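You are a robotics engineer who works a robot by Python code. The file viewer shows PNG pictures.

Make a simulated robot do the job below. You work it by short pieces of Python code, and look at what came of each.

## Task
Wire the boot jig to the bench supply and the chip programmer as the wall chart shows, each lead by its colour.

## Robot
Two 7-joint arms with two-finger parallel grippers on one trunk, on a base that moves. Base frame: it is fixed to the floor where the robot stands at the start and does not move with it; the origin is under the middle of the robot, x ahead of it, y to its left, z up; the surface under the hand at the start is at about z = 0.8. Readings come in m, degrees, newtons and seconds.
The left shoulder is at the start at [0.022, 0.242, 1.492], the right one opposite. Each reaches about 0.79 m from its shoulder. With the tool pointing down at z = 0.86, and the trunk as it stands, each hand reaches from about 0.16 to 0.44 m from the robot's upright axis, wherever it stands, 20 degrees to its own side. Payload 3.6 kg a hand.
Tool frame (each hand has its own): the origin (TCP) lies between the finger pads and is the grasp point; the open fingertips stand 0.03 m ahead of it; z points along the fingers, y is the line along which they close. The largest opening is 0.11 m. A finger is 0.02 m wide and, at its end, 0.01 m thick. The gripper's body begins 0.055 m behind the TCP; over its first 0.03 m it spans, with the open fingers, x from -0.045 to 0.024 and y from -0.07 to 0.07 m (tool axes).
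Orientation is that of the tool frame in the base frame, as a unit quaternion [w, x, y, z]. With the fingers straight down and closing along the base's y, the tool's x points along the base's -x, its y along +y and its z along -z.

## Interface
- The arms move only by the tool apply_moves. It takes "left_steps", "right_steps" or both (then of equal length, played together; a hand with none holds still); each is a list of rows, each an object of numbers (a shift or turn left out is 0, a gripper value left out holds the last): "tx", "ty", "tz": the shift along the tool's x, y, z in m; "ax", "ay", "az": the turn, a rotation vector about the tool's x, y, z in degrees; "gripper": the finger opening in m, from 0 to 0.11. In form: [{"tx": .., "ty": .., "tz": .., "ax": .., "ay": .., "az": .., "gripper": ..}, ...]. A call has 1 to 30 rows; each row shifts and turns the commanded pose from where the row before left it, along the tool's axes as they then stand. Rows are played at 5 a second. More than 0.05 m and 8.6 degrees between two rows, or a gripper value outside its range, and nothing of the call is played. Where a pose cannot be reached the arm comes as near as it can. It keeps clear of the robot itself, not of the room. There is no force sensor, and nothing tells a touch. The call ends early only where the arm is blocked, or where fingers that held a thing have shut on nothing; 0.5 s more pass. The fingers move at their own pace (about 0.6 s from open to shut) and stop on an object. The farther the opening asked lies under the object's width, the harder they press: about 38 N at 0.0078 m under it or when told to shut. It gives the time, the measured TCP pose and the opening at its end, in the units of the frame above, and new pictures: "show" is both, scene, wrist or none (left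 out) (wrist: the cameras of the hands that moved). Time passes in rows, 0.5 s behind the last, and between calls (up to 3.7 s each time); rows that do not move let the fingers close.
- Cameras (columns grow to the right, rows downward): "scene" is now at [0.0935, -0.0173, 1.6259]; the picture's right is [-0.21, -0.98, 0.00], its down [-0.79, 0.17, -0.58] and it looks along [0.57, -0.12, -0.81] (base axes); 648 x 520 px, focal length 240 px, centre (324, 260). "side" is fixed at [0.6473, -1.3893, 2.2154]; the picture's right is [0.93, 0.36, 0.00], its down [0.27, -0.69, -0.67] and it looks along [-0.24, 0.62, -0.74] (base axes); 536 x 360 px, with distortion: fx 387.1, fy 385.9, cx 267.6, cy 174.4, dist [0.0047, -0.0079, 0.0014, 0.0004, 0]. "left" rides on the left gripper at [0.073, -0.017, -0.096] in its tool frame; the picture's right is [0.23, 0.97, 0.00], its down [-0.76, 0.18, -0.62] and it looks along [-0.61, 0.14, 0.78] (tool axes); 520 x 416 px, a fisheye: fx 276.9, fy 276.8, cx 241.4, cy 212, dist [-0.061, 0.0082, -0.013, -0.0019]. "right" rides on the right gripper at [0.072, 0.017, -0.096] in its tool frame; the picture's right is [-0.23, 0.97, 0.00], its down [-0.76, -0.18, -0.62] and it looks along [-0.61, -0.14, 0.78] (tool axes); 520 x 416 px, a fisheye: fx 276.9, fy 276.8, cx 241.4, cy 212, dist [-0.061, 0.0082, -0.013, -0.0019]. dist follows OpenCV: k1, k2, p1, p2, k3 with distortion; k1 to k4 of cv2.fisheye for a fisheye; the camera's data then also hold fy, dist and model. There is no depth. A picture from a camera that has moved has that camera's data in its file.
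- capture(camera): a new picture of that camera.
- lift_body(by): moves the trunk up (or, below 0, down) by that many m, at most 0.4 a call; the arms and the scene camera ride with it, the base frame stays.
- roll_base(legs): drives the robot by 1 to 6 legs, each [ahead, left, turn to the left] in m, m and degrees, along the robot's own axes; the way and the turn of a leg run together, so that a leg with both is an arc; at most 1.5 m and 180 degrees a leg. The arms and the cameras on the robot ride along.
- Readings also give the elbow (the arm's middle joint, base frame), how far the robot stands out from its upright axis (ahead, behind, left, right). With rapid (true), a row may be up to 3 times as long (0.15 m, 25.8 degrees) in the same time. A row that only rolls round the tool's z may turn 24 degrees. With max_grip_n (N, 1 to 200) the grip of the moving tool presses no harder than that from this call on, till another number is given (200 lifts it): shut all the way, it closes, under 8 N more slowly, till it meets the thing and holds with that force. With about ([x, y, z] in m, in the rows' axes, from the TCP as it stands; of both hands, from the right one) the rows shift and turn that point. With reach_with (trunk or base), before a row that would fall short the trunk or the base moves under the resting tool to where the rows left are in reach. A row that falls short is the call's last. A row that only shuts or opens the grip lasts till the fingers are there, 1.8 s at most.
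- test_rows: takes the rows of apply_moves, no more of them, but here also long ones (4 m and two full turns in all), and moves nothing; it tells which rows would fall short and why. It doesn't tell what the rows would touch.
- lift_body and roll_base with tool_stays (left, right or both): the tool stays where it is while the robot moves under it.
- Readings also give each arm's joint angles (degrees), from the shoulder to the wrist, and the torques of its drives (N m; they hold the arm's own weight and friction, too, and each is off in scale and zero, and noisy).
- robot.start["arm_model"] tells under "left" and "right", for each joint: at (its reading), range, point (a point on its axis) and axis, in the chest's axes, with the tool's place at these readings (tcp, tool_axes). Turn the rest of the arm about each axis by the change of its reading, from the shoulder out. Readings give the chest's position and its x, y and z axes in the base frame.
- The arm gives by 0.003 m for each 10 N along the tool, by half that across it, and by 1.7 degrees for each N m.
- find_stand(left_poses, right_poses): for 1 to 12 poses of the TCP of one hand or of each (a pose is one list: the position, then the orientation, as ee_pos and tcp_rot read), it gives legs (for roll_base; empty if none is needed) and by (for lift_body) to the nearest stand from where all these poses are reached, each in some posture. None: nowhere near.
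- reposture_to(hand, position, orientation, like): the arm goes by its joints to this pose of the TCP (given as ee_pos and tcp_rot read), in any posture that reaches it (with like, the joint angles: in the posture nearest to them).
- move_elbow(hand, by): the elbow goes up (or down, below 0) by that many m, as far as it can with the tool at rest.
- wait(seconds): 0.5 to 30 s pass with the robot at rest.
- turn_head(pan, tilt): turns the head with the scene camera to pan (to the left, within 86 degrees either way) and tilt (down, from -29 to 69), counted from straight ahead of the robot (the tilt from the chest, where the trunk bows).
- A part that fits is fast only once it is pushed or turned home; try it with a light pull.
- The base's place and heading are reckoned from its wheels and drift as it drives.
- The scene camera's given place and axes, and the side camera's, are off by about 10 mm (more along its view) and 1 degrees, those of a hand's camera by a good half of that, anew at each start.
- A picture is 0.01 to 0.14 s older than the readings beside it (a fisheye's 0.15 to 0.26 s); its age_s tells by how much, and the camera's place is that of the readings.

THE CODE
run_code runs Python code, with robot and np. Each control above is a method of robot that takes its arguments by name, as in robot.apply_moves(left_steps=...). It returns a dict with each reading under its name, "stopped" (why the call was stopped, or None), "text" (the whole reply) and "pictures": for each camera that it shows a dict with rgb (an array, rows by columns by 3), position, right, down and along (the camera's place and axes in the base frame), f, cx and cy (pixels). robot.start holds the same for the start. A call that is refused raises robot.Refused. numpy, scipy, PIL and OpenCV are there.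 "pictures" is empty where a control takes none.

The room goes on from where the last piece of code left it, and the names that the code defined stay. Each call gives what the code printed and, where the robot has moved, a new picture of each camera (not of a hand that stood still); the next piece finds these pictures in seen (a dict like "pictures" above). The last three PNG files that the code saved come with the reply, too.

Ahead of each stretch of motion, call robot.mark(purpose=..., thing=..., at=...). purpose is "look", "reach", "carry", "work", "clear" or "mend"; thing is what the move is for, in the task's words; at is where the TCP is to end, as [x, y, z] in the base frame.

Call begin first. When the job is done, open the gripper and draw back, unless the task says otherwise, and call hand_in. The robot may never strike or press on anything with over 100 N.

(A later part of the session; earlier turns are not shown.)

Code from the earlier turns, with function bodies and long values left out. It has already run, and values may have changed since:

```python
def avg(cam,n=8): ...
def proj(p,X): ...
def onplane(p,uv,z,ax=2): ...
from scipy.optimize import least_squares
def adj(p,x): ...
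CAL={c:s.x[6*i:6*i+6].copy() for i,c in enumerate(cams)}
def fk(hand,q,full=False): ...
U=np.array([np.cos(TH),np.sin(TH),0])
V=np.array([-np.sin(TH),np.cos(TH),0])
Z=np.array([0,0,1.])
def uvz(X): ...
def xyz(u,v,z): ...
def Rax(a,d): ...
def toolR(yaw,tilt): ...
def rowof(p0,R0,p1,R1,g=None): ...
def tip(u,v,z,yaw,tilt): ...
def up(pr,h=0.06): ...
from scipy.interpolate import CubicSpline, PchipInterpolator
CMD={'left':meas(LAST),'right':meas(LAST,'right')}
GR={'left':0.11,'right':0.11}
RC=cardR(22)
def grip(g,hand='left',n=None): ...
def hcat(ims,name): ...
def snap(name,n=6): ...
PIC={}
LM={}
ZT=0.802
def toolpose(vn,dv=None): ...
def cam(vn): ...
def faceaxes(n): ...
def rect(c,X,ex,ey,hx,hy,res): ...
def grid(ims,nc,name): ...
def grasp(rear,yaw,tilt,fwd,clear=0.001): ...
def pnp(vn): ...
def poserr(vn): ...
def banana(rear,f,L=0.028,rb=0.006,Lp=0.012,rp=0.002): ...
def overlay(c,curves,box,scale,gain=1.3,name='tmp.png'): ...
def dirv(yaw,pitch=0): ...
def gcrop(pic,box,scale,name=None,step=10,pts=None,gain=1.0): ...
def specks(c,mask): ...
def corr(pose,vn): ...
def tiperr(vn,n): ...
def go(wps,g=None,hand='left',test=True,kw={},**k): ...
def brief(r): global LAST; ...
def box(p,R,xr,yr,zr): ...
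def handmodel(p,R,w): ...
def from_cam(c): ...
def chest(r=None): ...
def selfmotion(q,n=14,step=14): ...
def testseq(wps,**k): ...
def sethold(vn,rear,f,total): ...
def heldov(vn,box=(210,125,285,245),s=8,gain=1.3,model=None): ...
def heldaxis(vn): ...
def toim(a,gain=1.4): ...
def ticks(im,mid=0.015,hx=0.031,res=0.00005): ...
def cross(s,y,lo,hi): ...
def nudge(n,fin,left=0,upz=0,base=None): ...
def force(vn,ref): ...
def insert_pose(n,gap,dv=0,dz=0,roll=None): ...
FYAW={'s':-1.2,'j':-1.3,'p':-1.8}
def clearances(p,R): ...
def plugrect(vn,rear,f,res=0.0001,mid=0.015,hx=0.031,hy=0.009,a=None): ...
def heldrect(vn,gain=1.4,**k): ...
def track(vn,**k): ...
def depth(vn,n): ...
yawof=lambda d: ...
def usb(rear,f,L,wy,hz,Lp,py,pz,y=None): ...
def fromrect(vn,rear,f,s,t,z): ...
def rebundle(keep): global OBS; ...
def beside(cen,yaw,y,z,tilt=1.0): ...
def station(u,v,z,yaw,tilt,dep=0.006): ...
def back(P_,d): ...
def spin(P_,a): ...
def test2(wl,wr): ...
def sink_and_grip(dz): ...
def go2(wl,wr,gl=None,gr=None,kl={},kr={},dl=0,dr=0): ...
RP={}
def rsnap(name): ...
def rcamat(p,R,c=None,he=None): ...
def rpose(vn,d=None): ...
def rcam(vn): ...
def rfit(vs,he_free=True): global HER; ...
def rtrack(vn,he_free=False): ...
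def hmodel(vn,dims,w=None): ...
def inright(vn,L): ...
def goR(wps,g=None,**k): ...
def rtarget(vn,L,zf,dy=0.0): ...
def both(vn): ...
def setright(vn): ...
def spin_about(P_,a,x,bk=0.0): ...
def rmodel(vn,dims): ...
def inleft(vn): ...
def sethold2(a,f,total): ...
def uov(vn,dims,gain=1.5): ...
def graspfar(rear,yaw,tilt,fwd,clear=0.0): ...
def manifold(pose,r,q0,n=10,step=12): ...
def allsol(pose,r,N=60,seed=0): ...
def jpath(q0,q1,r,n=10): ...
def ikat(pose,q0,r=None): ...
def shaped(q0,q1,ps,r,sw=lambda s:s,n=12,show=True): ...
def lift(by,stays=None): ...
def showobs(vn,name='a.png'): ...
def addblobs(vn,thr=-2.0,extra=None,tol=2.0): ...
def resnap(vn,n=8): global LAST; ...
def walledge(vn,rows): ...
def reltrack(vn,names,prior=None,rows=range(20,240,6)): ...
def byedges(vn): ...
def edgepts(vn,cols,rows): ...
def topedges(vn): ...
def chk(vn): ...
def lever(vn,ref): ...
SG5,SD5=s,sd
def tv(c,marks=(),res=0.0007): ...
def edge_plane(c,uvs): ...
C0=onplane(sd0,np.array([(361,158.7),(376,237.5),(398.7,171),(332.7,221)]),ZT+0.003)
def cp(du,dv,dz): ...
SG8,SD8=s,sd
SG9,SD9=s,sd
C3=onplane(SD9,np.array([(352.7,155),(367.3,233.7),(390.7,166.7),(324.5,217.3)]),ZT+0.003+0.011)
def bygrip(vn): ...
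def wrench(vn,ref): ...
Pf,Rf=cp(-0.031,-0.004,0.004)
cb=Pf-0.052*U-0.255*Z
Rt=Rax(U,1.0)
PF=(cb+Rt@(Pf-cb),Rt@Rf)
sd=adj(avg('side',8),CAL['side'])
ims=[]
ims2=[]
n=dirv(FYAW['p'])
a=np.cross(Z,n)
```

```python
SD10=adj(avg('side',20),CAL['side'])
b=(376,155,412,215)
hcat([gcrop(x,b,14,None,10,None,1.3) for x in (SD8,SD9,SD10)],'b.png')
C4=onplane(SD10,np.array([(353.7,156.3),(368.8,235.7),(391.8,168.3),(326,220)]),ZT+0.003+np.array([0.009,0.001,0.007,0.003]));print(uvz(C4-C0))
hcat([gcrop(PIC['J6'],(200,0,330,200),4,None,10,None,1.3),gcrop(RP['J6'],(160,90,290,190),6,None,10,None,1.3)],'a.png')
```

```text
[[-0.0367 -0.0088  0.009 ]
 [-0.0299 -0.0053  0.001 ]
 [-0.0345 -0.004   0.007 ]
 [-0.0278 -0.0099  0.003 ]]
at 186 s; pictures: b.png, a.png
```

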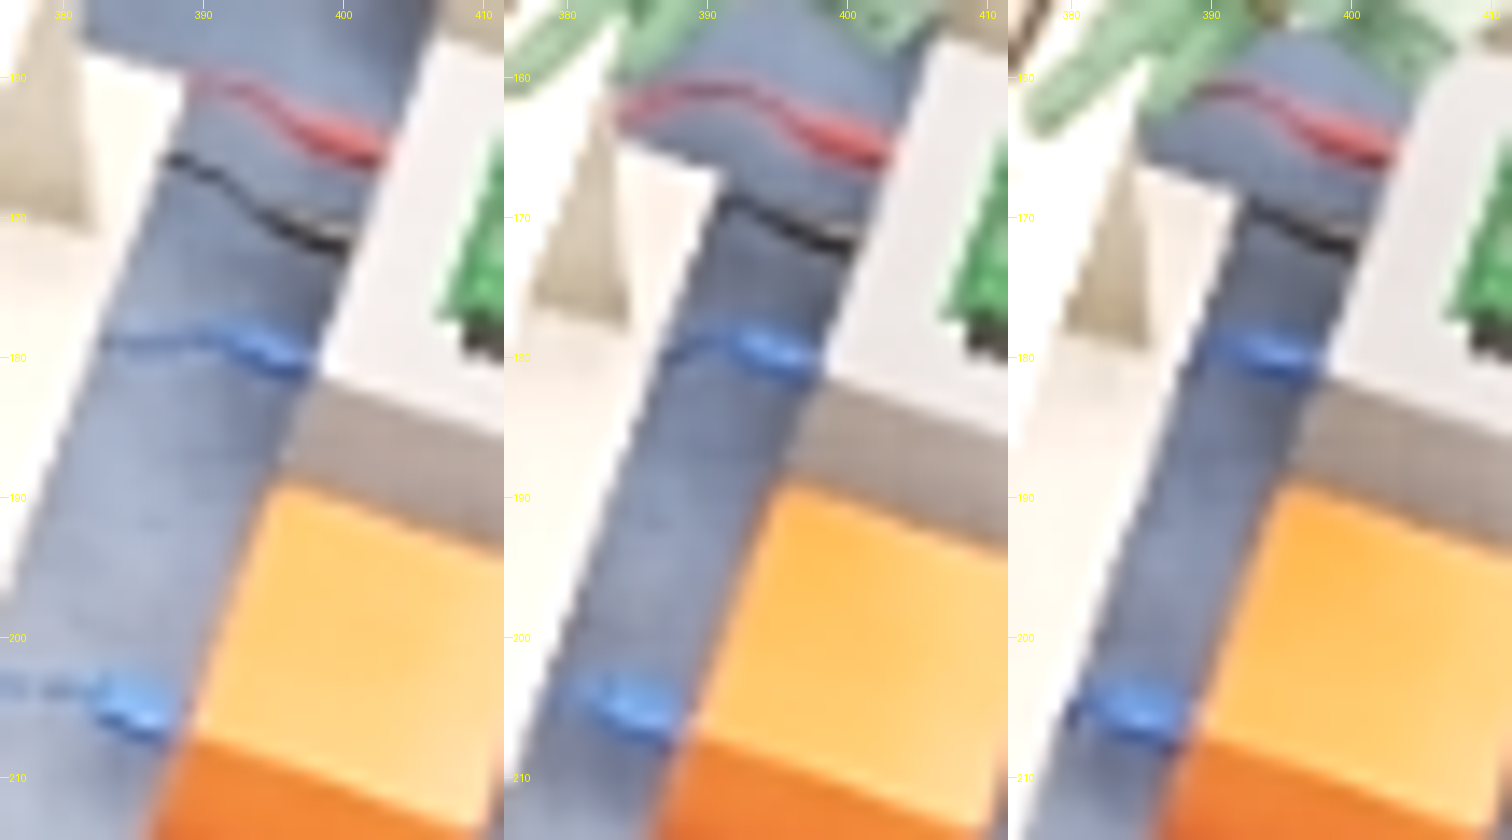

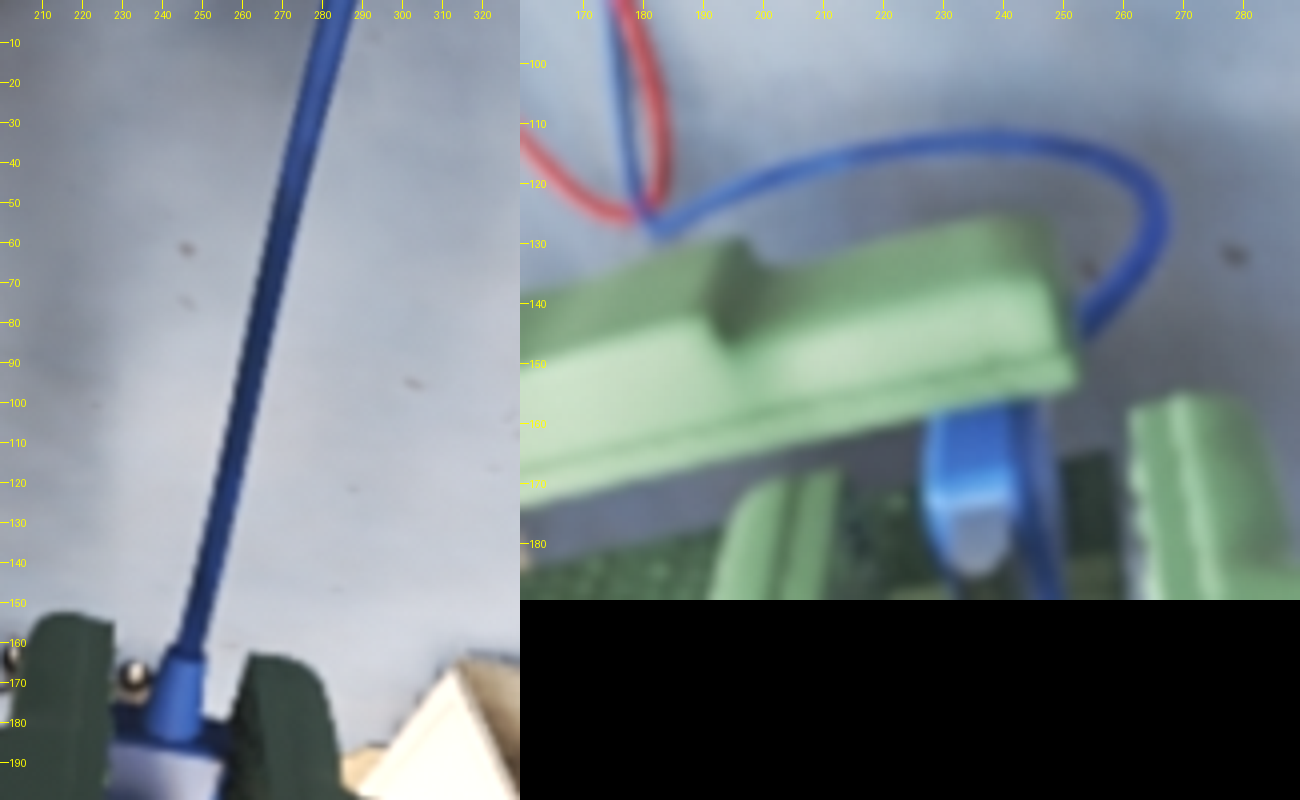

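```python
def cpt(du,dv,dz,roll=1.0,pitch=0.0,yaw=0.0):
    Pf,Rf=cp(du,dv,dz);cb=Pf-0.052*U-0.255*Z;Rt=Rax(Z,yaw)@Rax(U,roll)@Rax(V,pitch);return cb+Rt@(Pf-cb),Rt@Rf
W=[cpt(-0.032,-0.004,0.018),cpt(-0.043,-0.002,0.023)]
robot.mark(purpose='mend',thing='RETURN PACK card (lift it off the strained blue lead)',at=[float(x) for x in W[-1][0]])
go(W,vmax=.008,blend=.005)
snap('CP6',10);force('CP6','CP3');print(uvz(bygrip('CP6')-C0))
SD11=adj(avg('side',20),CAL['side'])
b=(376,155,412,215)
hcat([gcrop(x,b,14,None,10,None,1.3) for x in (SD8,SD10,SD11)],'b.png')
def phones(vs):
    ims=[];ims2=[];n=dirv(FYAW['p']);a=np.cross(Z,n)
    for vn in vs:
        c=cam(vn);ims.append(rect(c,LM['phone']+0.0045*Z-0.015*n,n,-a,0.04,0.035,0.00015))
        uv=proj(c,LM['phone']-0.015*n)[0];b=(int(uv[0]-25),int(uv[1]-25),int(uv[0]+25),int(uv[1]+25));ims2.append(gcrop(c,b,10.6,None,10,None,1.4))
    grid([toim(i,1.4) for i in ims]+ims2,len(vs),'a.png')
phones(('CP4','CP5','CP6'))
```

```text
t 187.4 stopped None w 0.0027 q [34.1, 80.1, -38.7, 102.5, 149.8, -105.8, -4.5] tau [9.86, 9.55, 6.78, -0.45, 1.06, 0.13, 0.33] elbow [0.57 0.12 1.26]
  rows 6 tcp uvz [ 0.6964 -0.1415  1.0758] err mm/deg [-1.115   2.1159  2.6446] [-0.5963  0.031  -0.0637]
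  push N (u,v,z) [-0.3  0.4  0.6] lag mm [ 1.5  1.6 -1. ]
[[-0.0376  0.0007  0.0238]
 [-0.0374  0.0008  0.0173]
 [-0.0376  0.0008  0.0235]
 [-0.0374  0.0007  0.0176]]
at 187 s; pictures: scene, left, side, b.png, a.png
```

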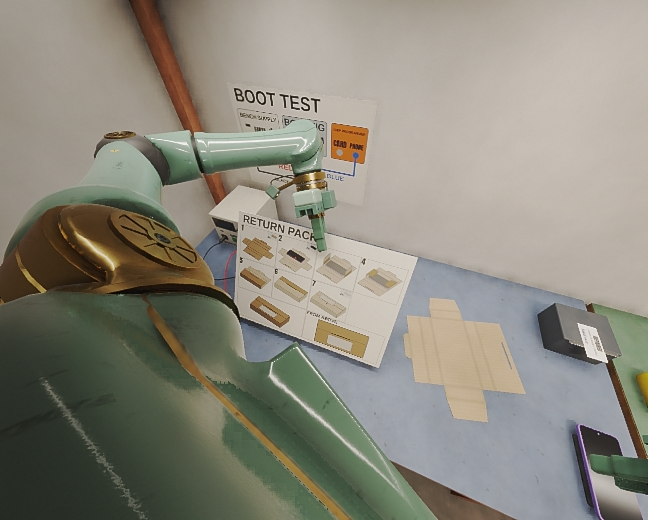

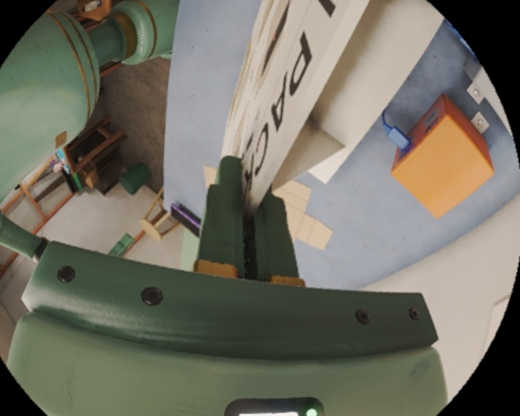

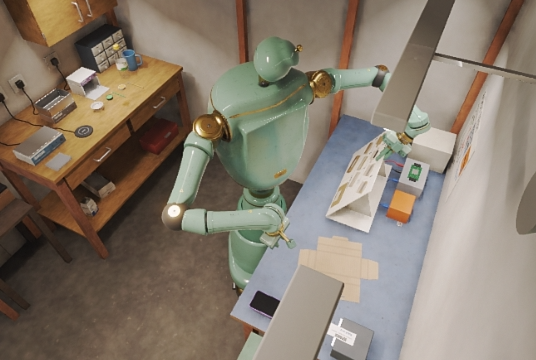

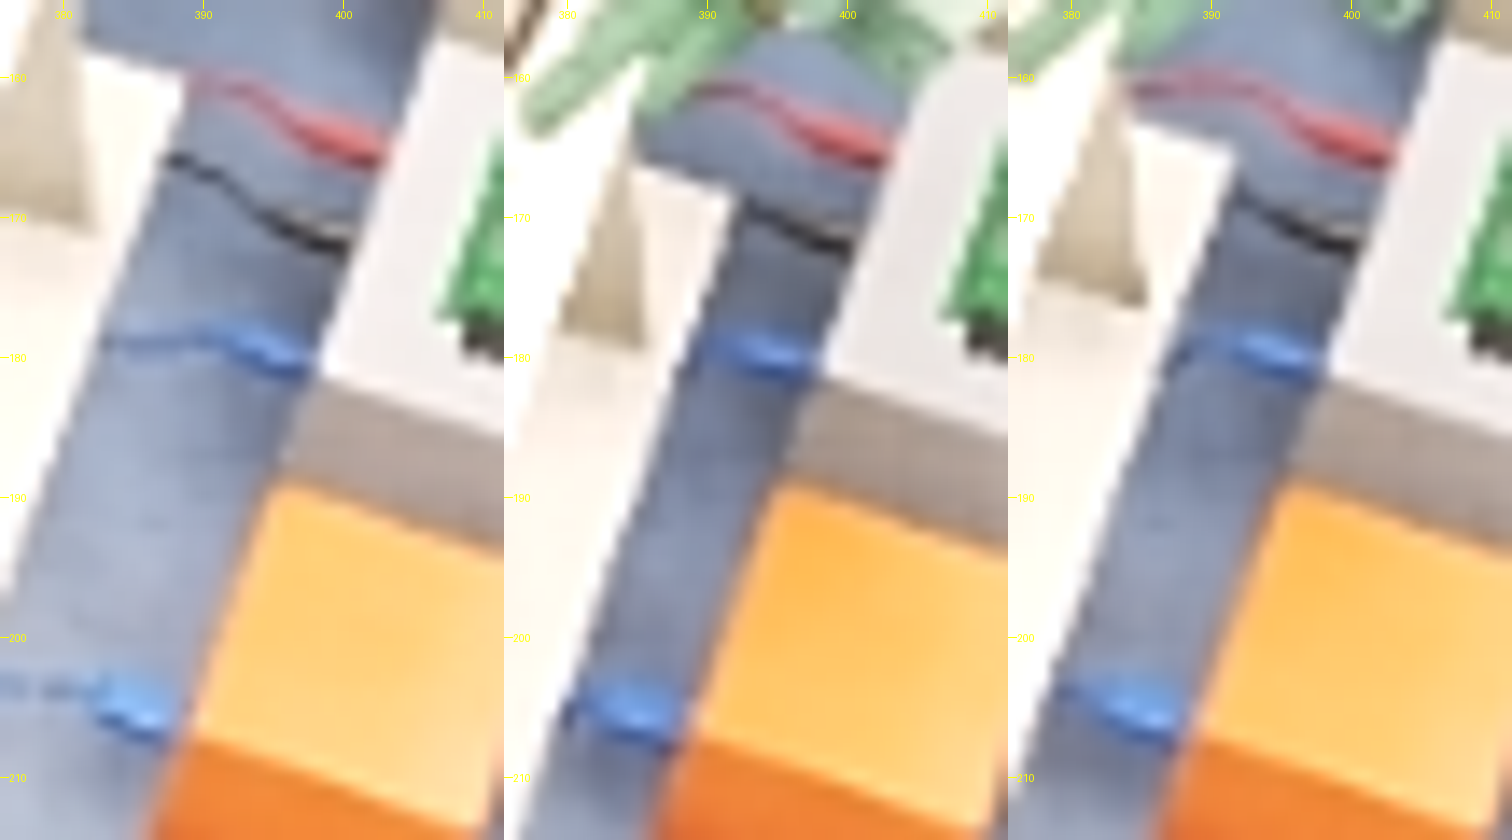

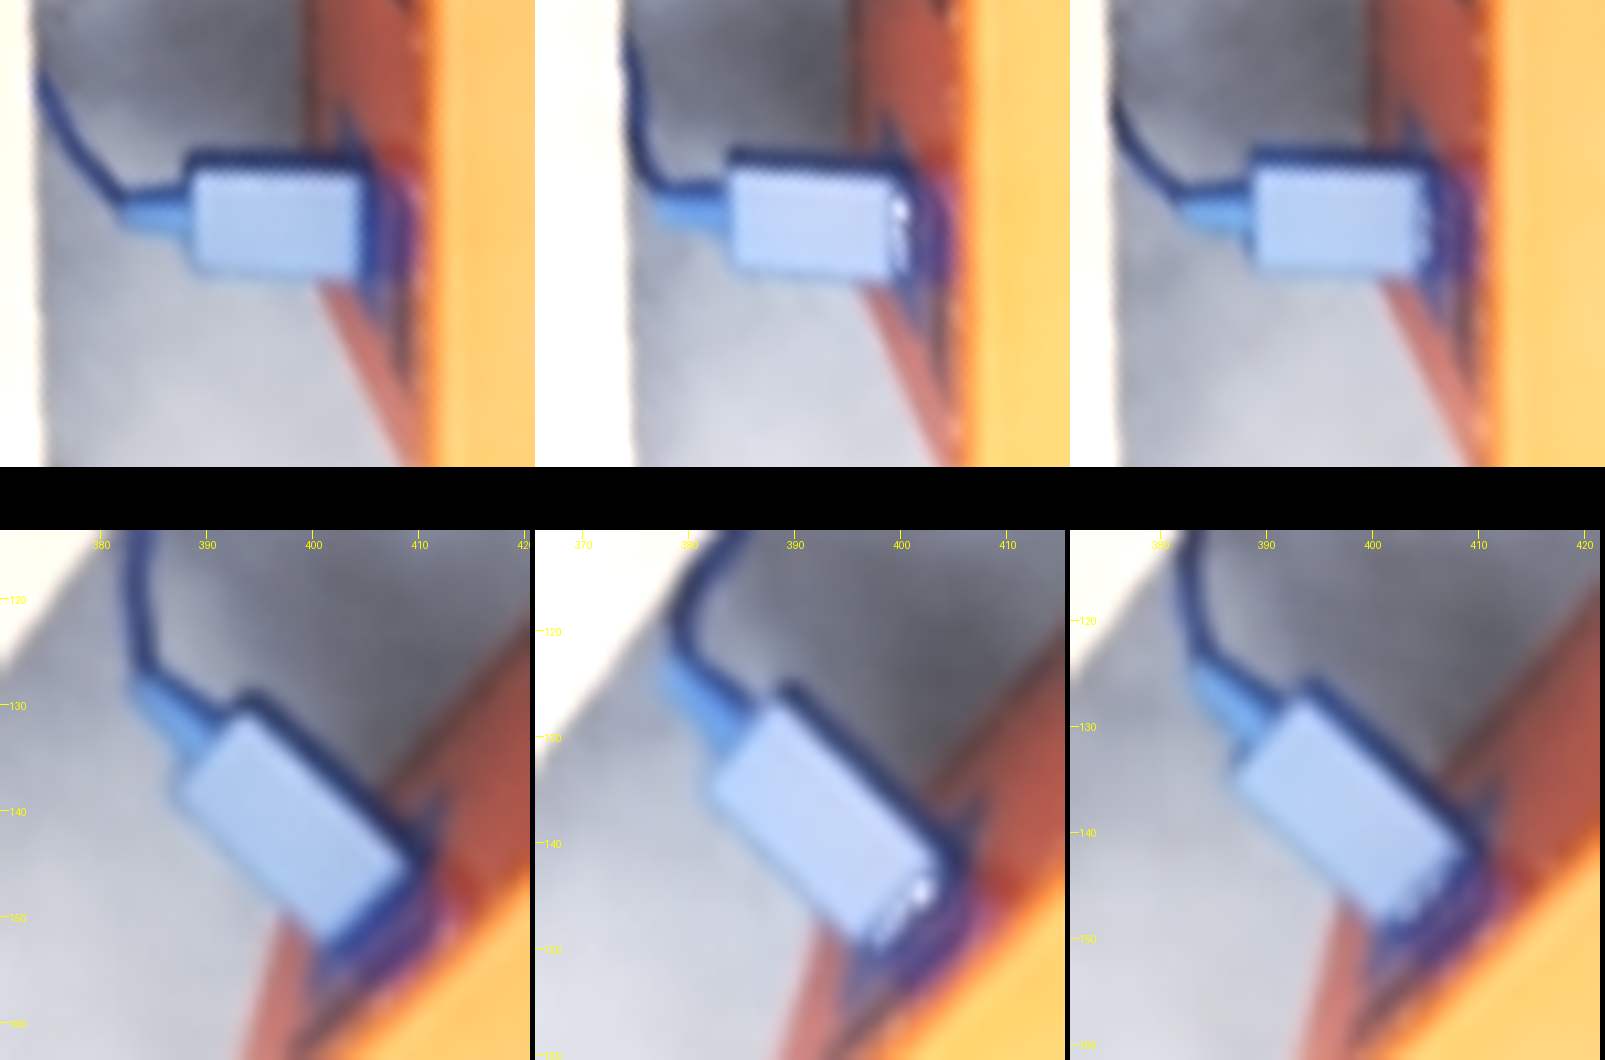

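```python
W=[cpt(-0.062,-0.01,0.055,0.3),cp(-0.055,-0.34,0.05),cp(-0.045,-0.372,0.022),cp(-0.045,-0.372,0.003)]
robot.mark(purpose='mend',thing='RETURN PACK card (park it to clear the leads)',at=[float(x) for x in W[-1][0]])
go(W,vmax=.024,blend=.02)
snap('CP7');force('CP7','CP2');print(uvz(bygrip('CP7')-C0));print(PIC['CP2']['r']['left_joint torques'],PIC['CP1']['r']['left_joint torques'])
SD12=adj(avg('side',16),CAL['side']);SG12=adj(avg('scene',8),CAL['scene'])
mk=[((0,0.004),(0,255,0)),((-0.037,-0.01),(255,0,255))]
grid([tv(SG12,mk),tv(SD12,mk)],1,'a.png')
b=(376,155,412,215)
hcat([gcrop(x,b,14,None,10,None,1.3) for x in (SD8,SD12)],'b.png')
```

```text
t 191.8 stopped None w 0.0027 q [62.6, 17.5, -51.6, 67.5, 122.3, -109.6, 20.6] tau [19.2, -0.75, 5.62, 2.68, 1.17, 0.48, 0.25] elbow [ 0.64 -0.18  1.17]
  rows 20 tcp uvz [ 0.6925 -0.5074  1.0577] err mm/deg [-3.0775  1.7899  4.5058] [-0.5072 -0.1537 -0.0467]
  push N (u,v,z) [-0.5  0.7  4.6] lag mm [ 1.4 -0.4 -0.3]
[[-0.04   -0.3695  0.0023]
 [-0.0404 -0.3696  0.0029]
 [-0.04   -0.3696  0.0026]
 [-0.0404 -0.3695  0.0026]]
[19.77, -0.67, 2.76, 2.07, 0.5, 0.11, 0.28] [19.12, -0.08, 2.69, 2.87, 0.75, 0.11, 0.23]
at 192 s; pictures: scene, left, side, a.png, b.png
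```

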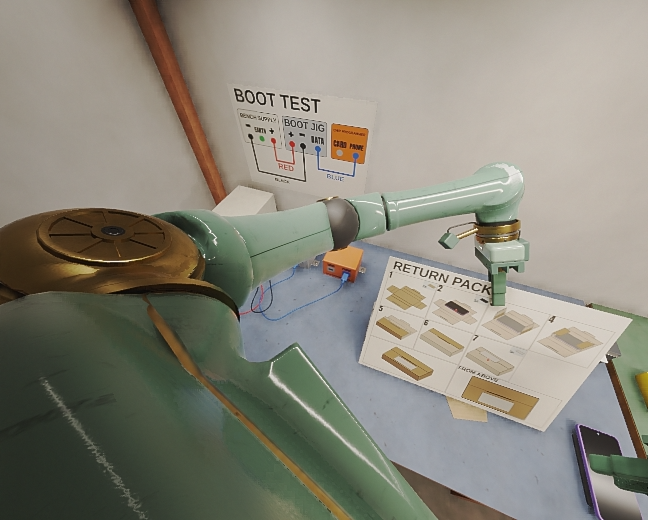

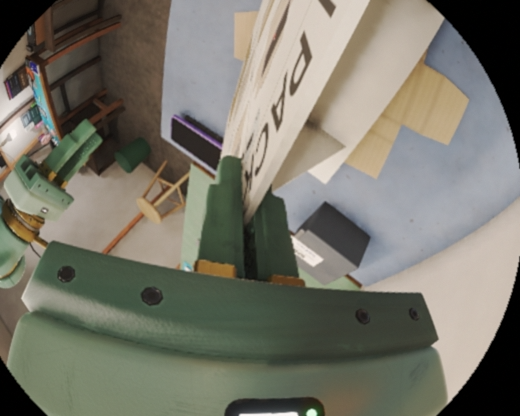

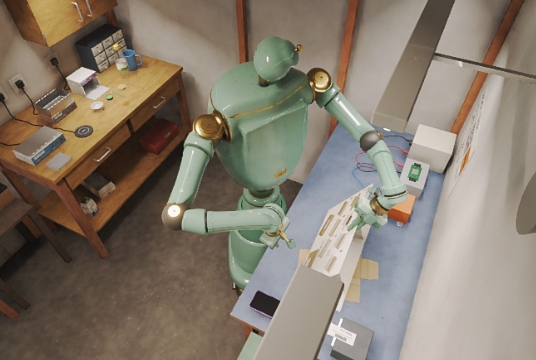

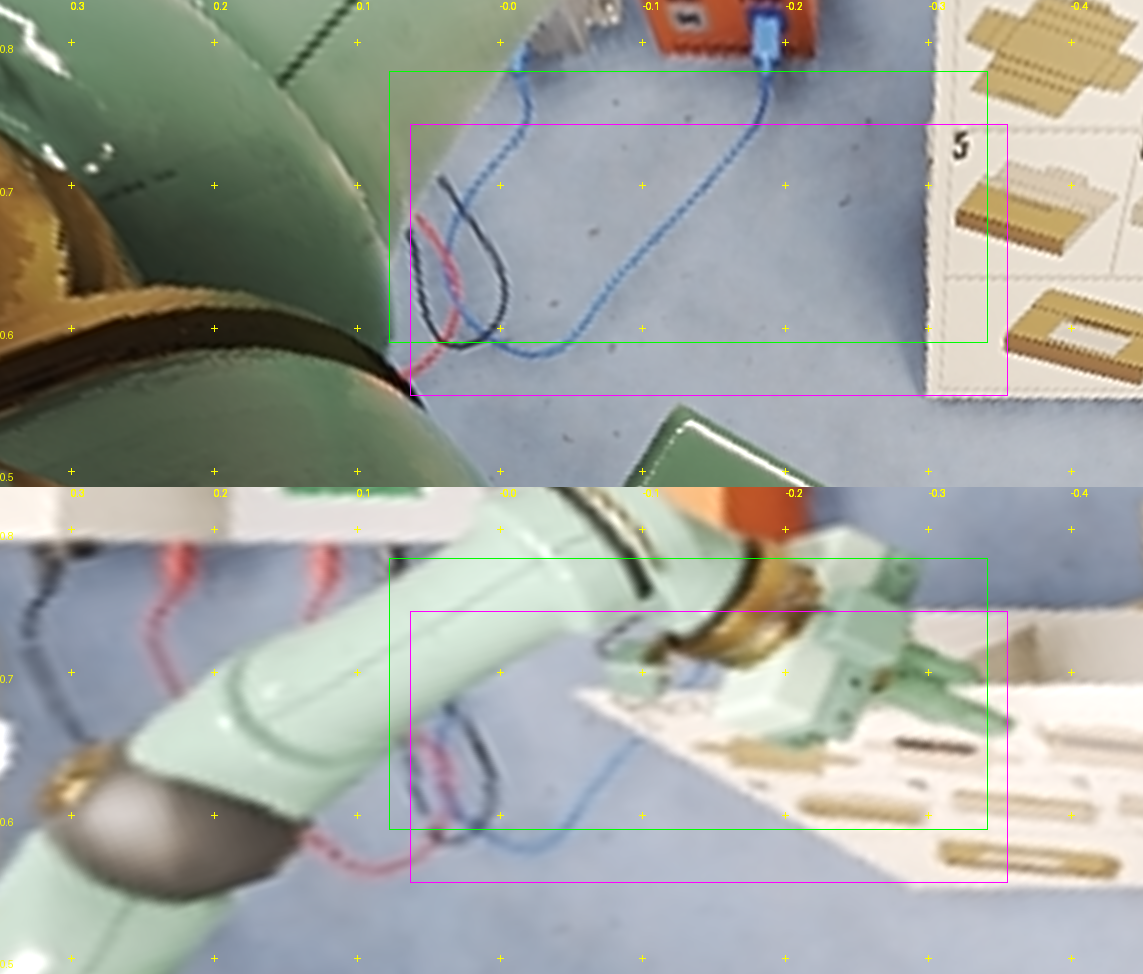

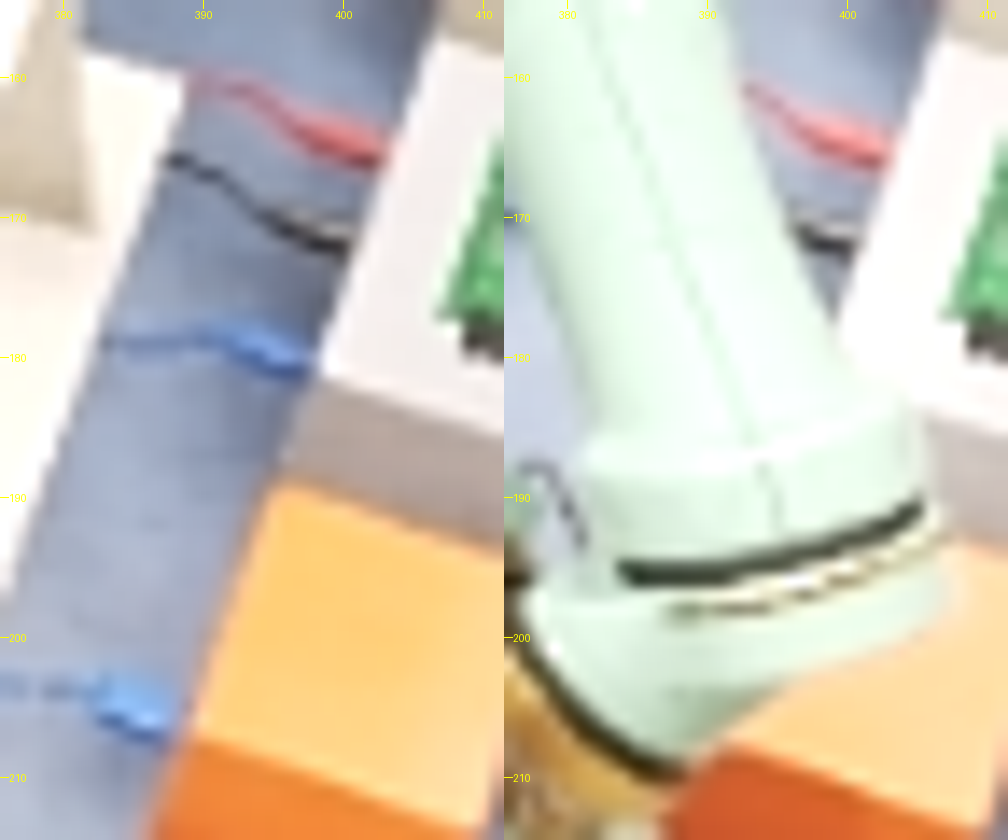

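```python
print('prog top',uvz(onplane(SD5,np.array([(394.5,189),(415,195.5),(410.5,213.5),(389,207)]),0.865)))
print('jig top',uvz(onplane(SD8,np.array([(407,157.5),(429,164.5),(421.5,189),(398.5,181.5)]),0.87)))
P1=up(CMD['left'],-0.002);PK2=P1
gB=grasp(xyz(0.581,-0.024,ZT),-90,0,0.0,0.0)
W=[back(P1,0.05),(back(P1,0.052)[0]+0.26*V,RC),tip(.63,-.10,.95,-88,8),up(gB,0.055),up(gB,0.028)]
print(testseq([P1]+W+[gB]))
robot.mark(purpose='clear',thing='RETURN PACK card',at=[float(x) for x in W[0][0]])
r=robot.apply_moves(left_steps=[rowof(*CMD['left'],*P1),{'gripper':0.036}]);CMD['left']=P1;GR['left']=0.036;brief(r)
snap('CP8')
robot.mark(purpose='mend',thing='blue lead (slack, to move it out of the card\'s place)',at=[float(x) for x in gB[0]])
go(W,g=0.022,vmax=.035,blend=.025,gspan=(0.6,0.7))
snap('L1',8);track('L1')
c=cam('L1');gcrop(c,(130,0,420,260),4.5,'a.png',10,None,1.2)
SG13=adj(avg('scene',8),CAL['scene'])
tv(c,mk).save('b.png')
```

```text
prog top [[ 0.7873 -0.1014  0.865 ]
 [ 0.8775 -0.099   0.865 ]
 [ 0.8809 -0.2053  0.865 ]
 [ 0.7903 -0.211   0.865 ]]
jig top [[ 0.7937  0.1134  0.87  ]
 [ 0.8969  0.1123  0.87  ]
 [ 0.8953 -0.0538  0.87  ]
 [ 0.7928 -0.0545  0.87  ]]
every row is in reach
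t 192.5 stopped None w 0.0356 q [62.5, 17.4, -51.7, 67.3, 122.1, -109.5, 20.4] tau [18.37, -0.66, 4.73, 2.13, 0.74, 0.22, 0.16] elbow [ 0.64 -0.18  1.17]
t 197.2 stopped None w 0.0211 q [-3.6, 87.9, -55.2, 121.0, 56.6, -48.9, 5.9] tau [3.53, 10.45, 2.04, 0.77, 0.07, -0.02, 0.26] elbow [0.54 0.15 1.28]
  rows 21 tcp uvz [ 0.5804 -0.0229  0.8589] err mm/deg [-0.622   1.0904  1.4529] [-0.3168 -0.1757 -0.2058]
L1 tracked 14 []
at 197 s; pictures: scene, left, side, a.png, b.png
```

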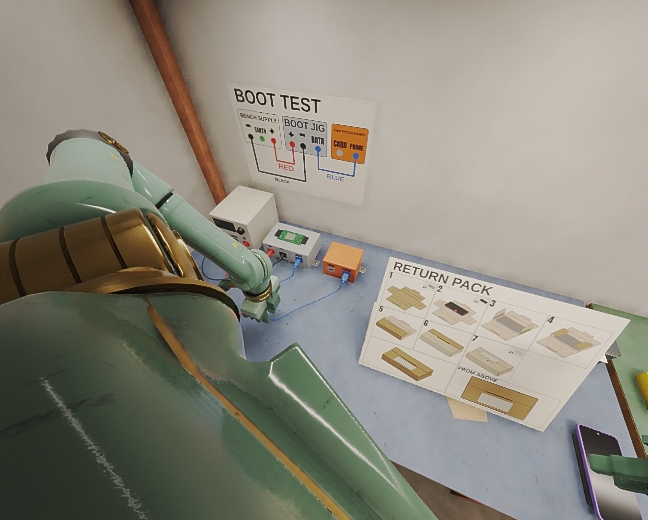

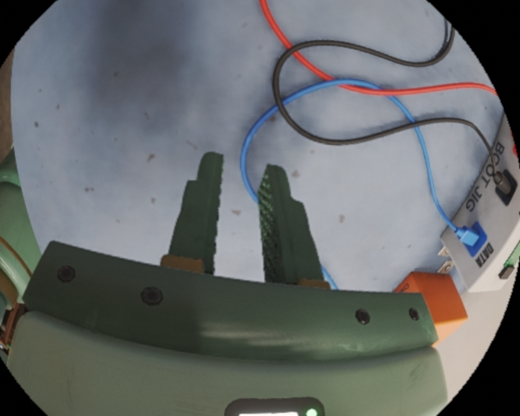

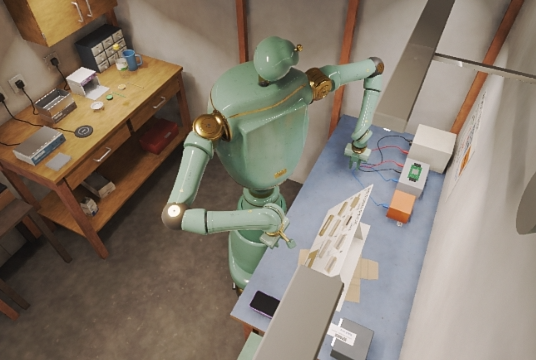

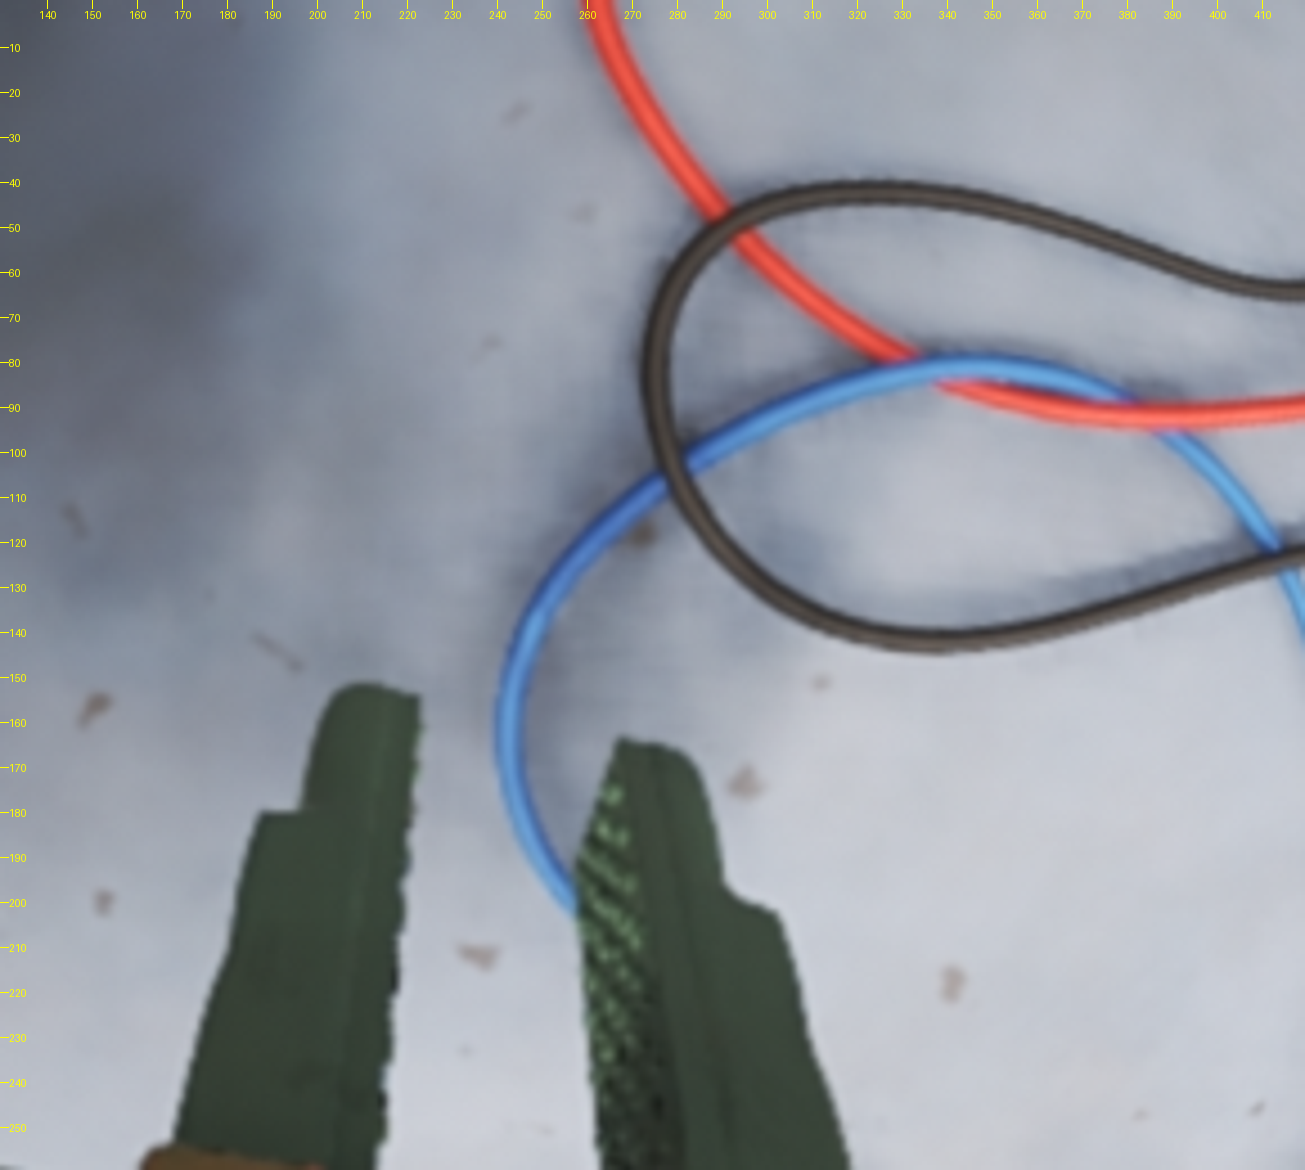

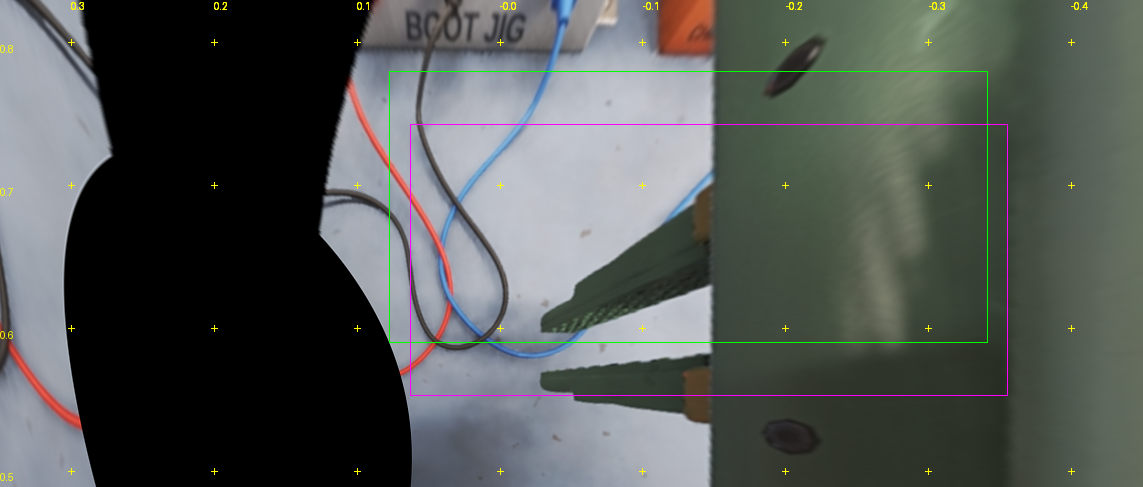

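```python
X=onplane(cam('L1'),np.array([(249,134),(244,150),(242.5,165),(245,180),(251,193)]),ZT+0.002);print(uvz(X))
gB=grasp(X[1]*0.7+X[2]*0.3,-90,0,0.0,0.0)
P=up(corr(gB,'L1'),-0.0006)
go([P],g=0.016,vmax=.014)
snap('L2');track('L2');force('L2','L1');p,R=toolpose('L2');print('tip height',(p+0.03*R[:,2])[2]-ZT)
grip(0)
snap('L3');track('L3')
hcat([gcrop(PIC[v],(195,110,300,240),6,None,10,None,1.3) for v in ('L2','L3')],'a.png')
```

```text
[[ 0.5818 -0.0117  0.8014]
 [ 0.5815 -0.0229  0.8014]
 [ 0.583  -0.0334  0.8014]
 [ 0.5872 -0.0441  0.8014]
 [ 0.5936 -0.0533  0.8014]]
t 198.5 stopped None w 0.015 q [-3.1, 82.0, -55.3, 115.4, 56.5, -50.6, 3.4] tau [3.71, 9.89, 2.38, 0.44, -0.04, 0.09, 0.18] elbow [0.53 0.15 1.24]
  rows 4 tcp uvz [ 0.5823 -0.0267  0.8298] err mm/deg [-1.1879 -0.2116  2.757 ] [-0.2628  0.0843 -0.4212]
L2 tracked 12 []
  push N (u,v,z) [ 1.  -0.7 -2.5] lag mm [-0.3 -0.3  0.6]
tip height -1.3159741066304242e-05
t 199.1 stopped None w 0.0019 q [-3.1, 81.9, -55.2, 115.4, 56.5, -50.6, 3.8] tau [3.82, 8.97, 2.12, 0.05, 0.13, -0.08, 0.12] elbow [0.53 0.15 1.24]
  err [-0.8634 -0.4849  2.757 ] [-0.2554 -0.0782 -0.2599]
L3 tracked 12 []
at 199 s; pictures: scene, left, side, a.png
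```

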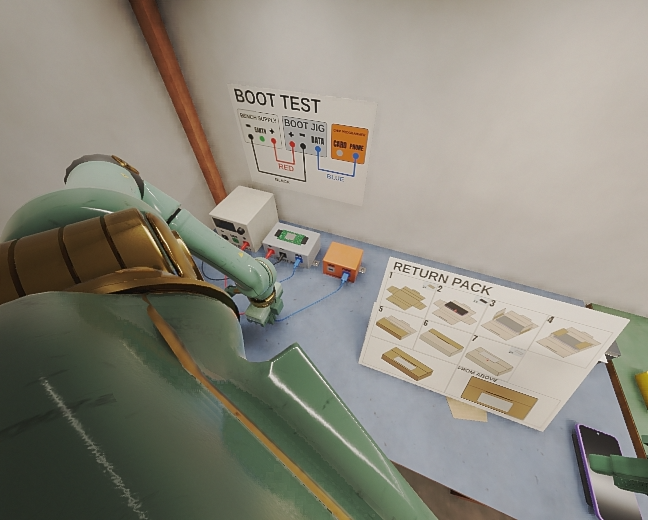

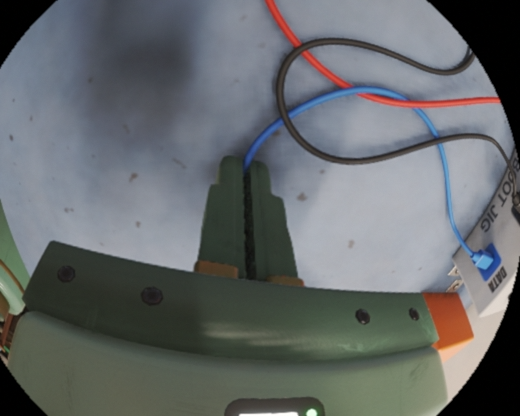

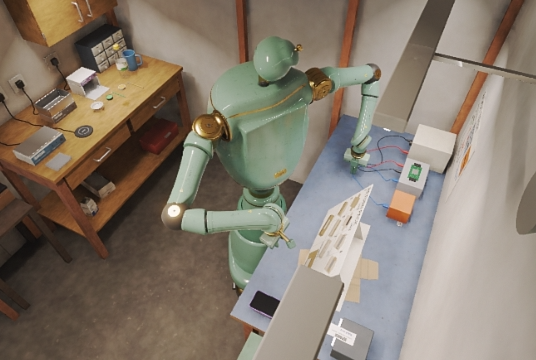

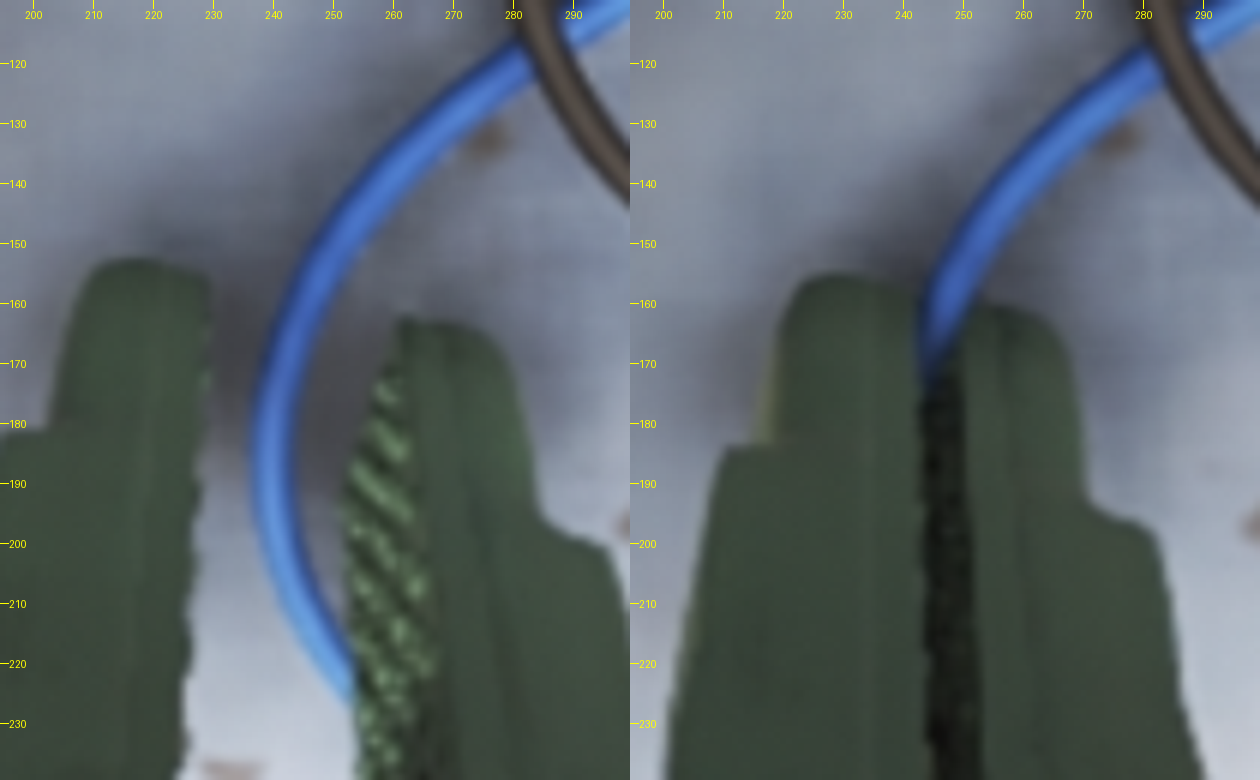

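```python
def tp(u,v,z,lean=0,yaw=-90):
    R=Rax(V,-lean)@toolR(yaw,0);return xyz(u,v,z)-0.03*R[:,2],R
W=[tp(0.588,-0.035,0.82),tp(0.70,-0.09,0.895,3),tp(0.855,-0.085,0.905,12)]
print(uvz(W[-1][1][:,2]),testseq(W+[tp(0.90,-0.078,0.87,18),tp(0.90,-0.078,0.83,18)]))
robot.mark(purpose='mend',thing='blue lead (lay its slack back between jig and programmer)',at=[float(x) for x in W[-1][0]])
go(W,vmax=.022,blend=.04)
snap('L4',8);track('L4')
SG14=adj(avg('scene',8),CAL['scene']);SD14=adj(avg('side',8),CAL['side'])
hcat([gcrop(SG14,(220,215,380,335),5,None,20,None,1.2),gcrop(SD14,(335,130,435,230),6,None,20,None,1.2)],'a.png')
```

```text
[ 0.2079  0.     -0.9781] every row is in reach
t 203.0 stopped None w 0.0018 q [29.4, 65.8, -39.8, 87.2, 83.2, -82.1, -21.0] tau [10.45, 9.56, 6.35, 0.59, 0.01, 0.1, 0.14] elbow [0.58 0.09 1.19]
  rows 17 tcp uvz [ 0.8484 -0.0824  0.9384] err mm/deg [-0.3209  2.57    4.0556] [-0.3148 -0.2013  0.2205]
L4 tracked 5 []
at 203 s; pictures: scene, left, side, a.png
```

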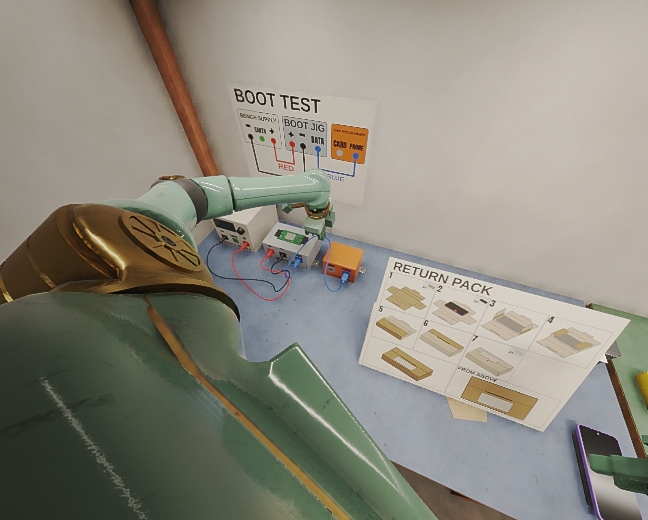

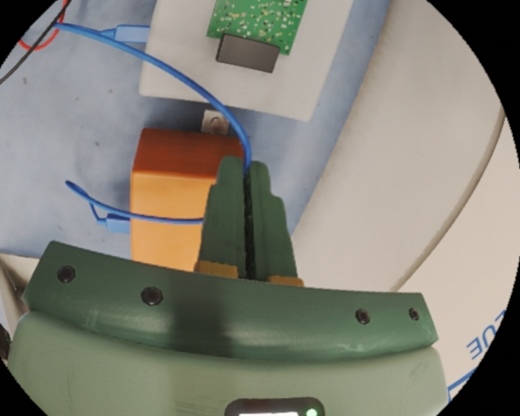

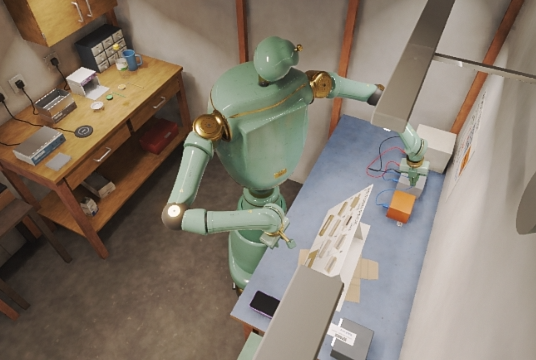

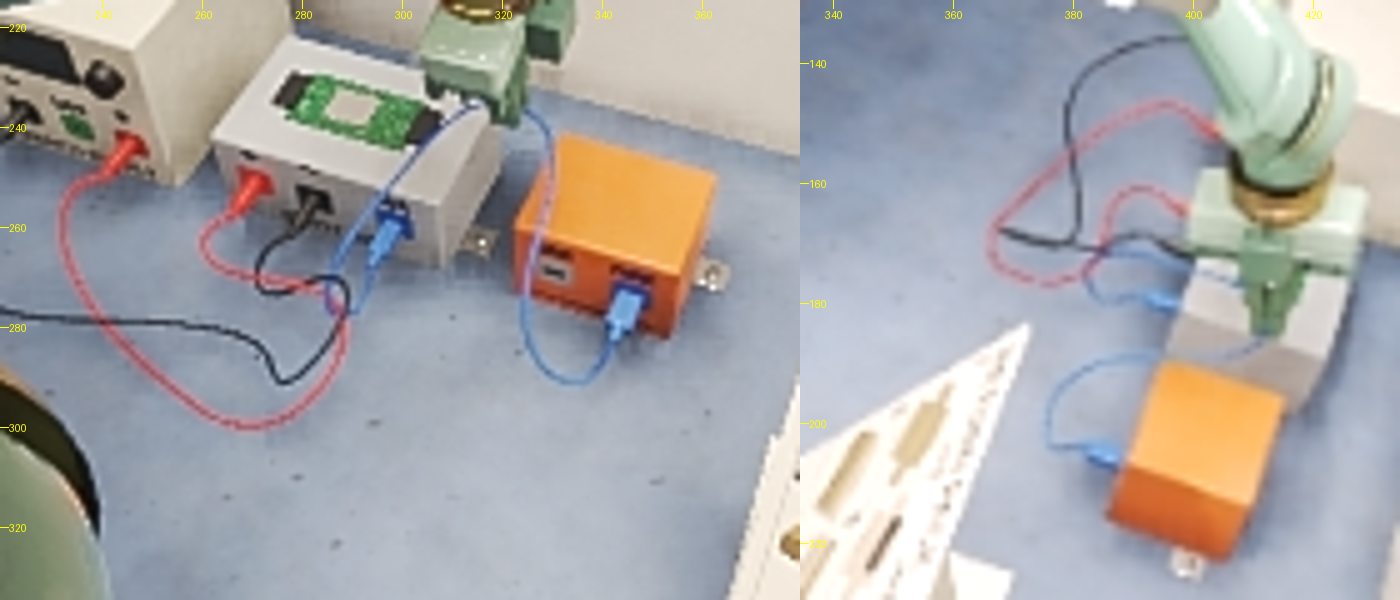

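```python
from scipy.interpolate import BSpline
def polyd(P,L):
    a=L[:-1];d=L[1:]-a;t=np.clip(((P[:,None]-a)*d).sum(2)/np.maximum((d*d).sum(1),1e-12),0,1);return np.linalg.norm(P[:,None]-a-t[...,None]*d,axis=2).min(1)
def fit3d(init,views,sm=30):
    init=np.array([xyz(*p) for p in init]);n=len(init);ts=np.linspace(0,n-1,60)
    def cur(x):
        P=np.r_[init[:1],x.reshape(-1,3),init[-1:]];return CubicSpline(np.arange(n),P,bc_type='natural')(ts),P
    def f(x):
        C,P=cur(x);r=[polyd(np.array(pts,float),proj(c,C))*w for c,pts,w in views];seg=np.linalg.norm(np.diff(P,axis=0),axis=1)
        return np.concatenate(r+[np.diff(P,2,axis=0).ravel()*sm,(seg-seg.mean())*100])
    s=least_squares(f,init[1:-1].ravel(),x_scale=0.01,loss='soft_l1');C,P=cur(s.x)
    print(np.round(uvz(P),3).tolist(),'length',np.linalg.norm(np.diff(C,axis=0),axis=1).sum(),'min u',uvz(C)[:,0].min(),'min z',C[:,2].min(),[np.round(polyd(np.array(pts,float),proj(c,C)).mean(),2) for c,pts,w in views]);return C
def shift(c,X,uv):
    q=dict(c);d=np.array(uv)-proj(c,X)[0];q['cx']=c['cx']+d[0];q['cy']=c['cy']+d[1];print('shift',d);return q
rP=LM['phone']-0.035*dirv(FYAW['p']);rD=LM['data']-0.035*dirv(FYAW['j'])
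sg=shift(SG14,LM['card'],(330,268.5));hc=cam('L4')
CPH=fit3d([uvz(rP),(0.728,-0.18,0.822),(0.715,-0.15,0.835),(0.73,-0.13,0.86),(0.765,-0.125,0.88),(0.80,-0.125,0.895),(0.835,-0.12,0.905),(0.854,-0.083,0.91)],
 [(hc,[(97,218),(93,208),(80,192),(67,182),(100,206),(130,215),(170,220),(203,219)],1),(sg,[(341,284),(338,289),(334,291),(328,288),(325,282),(324.5,275),(326,266),(328.5,256),(329.5,247),(328,240)],1),(SD14,[(381,204),(377,204),(376,200),(378,195),(383,191),(390,189),(400,189),(408,188)],1)])
CDA=fit3d([uvz(rD),(0.73,-0.02,0.822),(0.708,0.0,0.835),(0.725,0.0,0.865),(0.76,-0.005,0.885),(0.80,-0.02,0.895),(0.84,-0.045,0.905),(0.854,-0.083,0.91)],
 [(hc,[(100,33),(80,28),(55,25),(130,48),(170,68),(210,96),(238,128),(247,155)],1),(sg,[(293.5,268),(291.5,274),(288,277.5),(285,274),(286,267),(291,259),(298,250),(306,241),(314,236)],1),(SD14,[(390,179.5),(385,179),(382.5,176),(384,173),(389,172),(396,174),(405,176)],1)])
```

```text
shift [0.073  0.0746]
[[0.754, -0.189, 0.839], [0.736, -0.177, 0.811], [0.727, -0.15, 0.832], [0.746, -0.135, 0.862], [0.775, -0.132, 0.886], [0.809, -0.127, 0.899], [0.84, -0.113, 0.912], [0.854, -0.083, 0.91]] length 0.259477422187846 min u 0.726812052762309 min z 0.8105746613393684 [np.float64(0.16), np.float64(0.33), np.float64(0.5)]
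[[0.758, -0.024, 0.839], [0.735, -0.019, 0.813], [0.718, -0.012, 0.841], [0.745, -0.014, 0.867], [0.779, -0.026, 0.882], [0.813, -0.038, 0.897], [0.846, -0.06, 0.907], [0.854, -0.083, 0.91]] length 0.2560348190268304 min u 0.7180135169579943 min z 0.8133505367149326 [np.float64(0.24), np.float64(0.31), np.float64(0.36)]
at 203 s; pictures: none, as the robot has not moved
```

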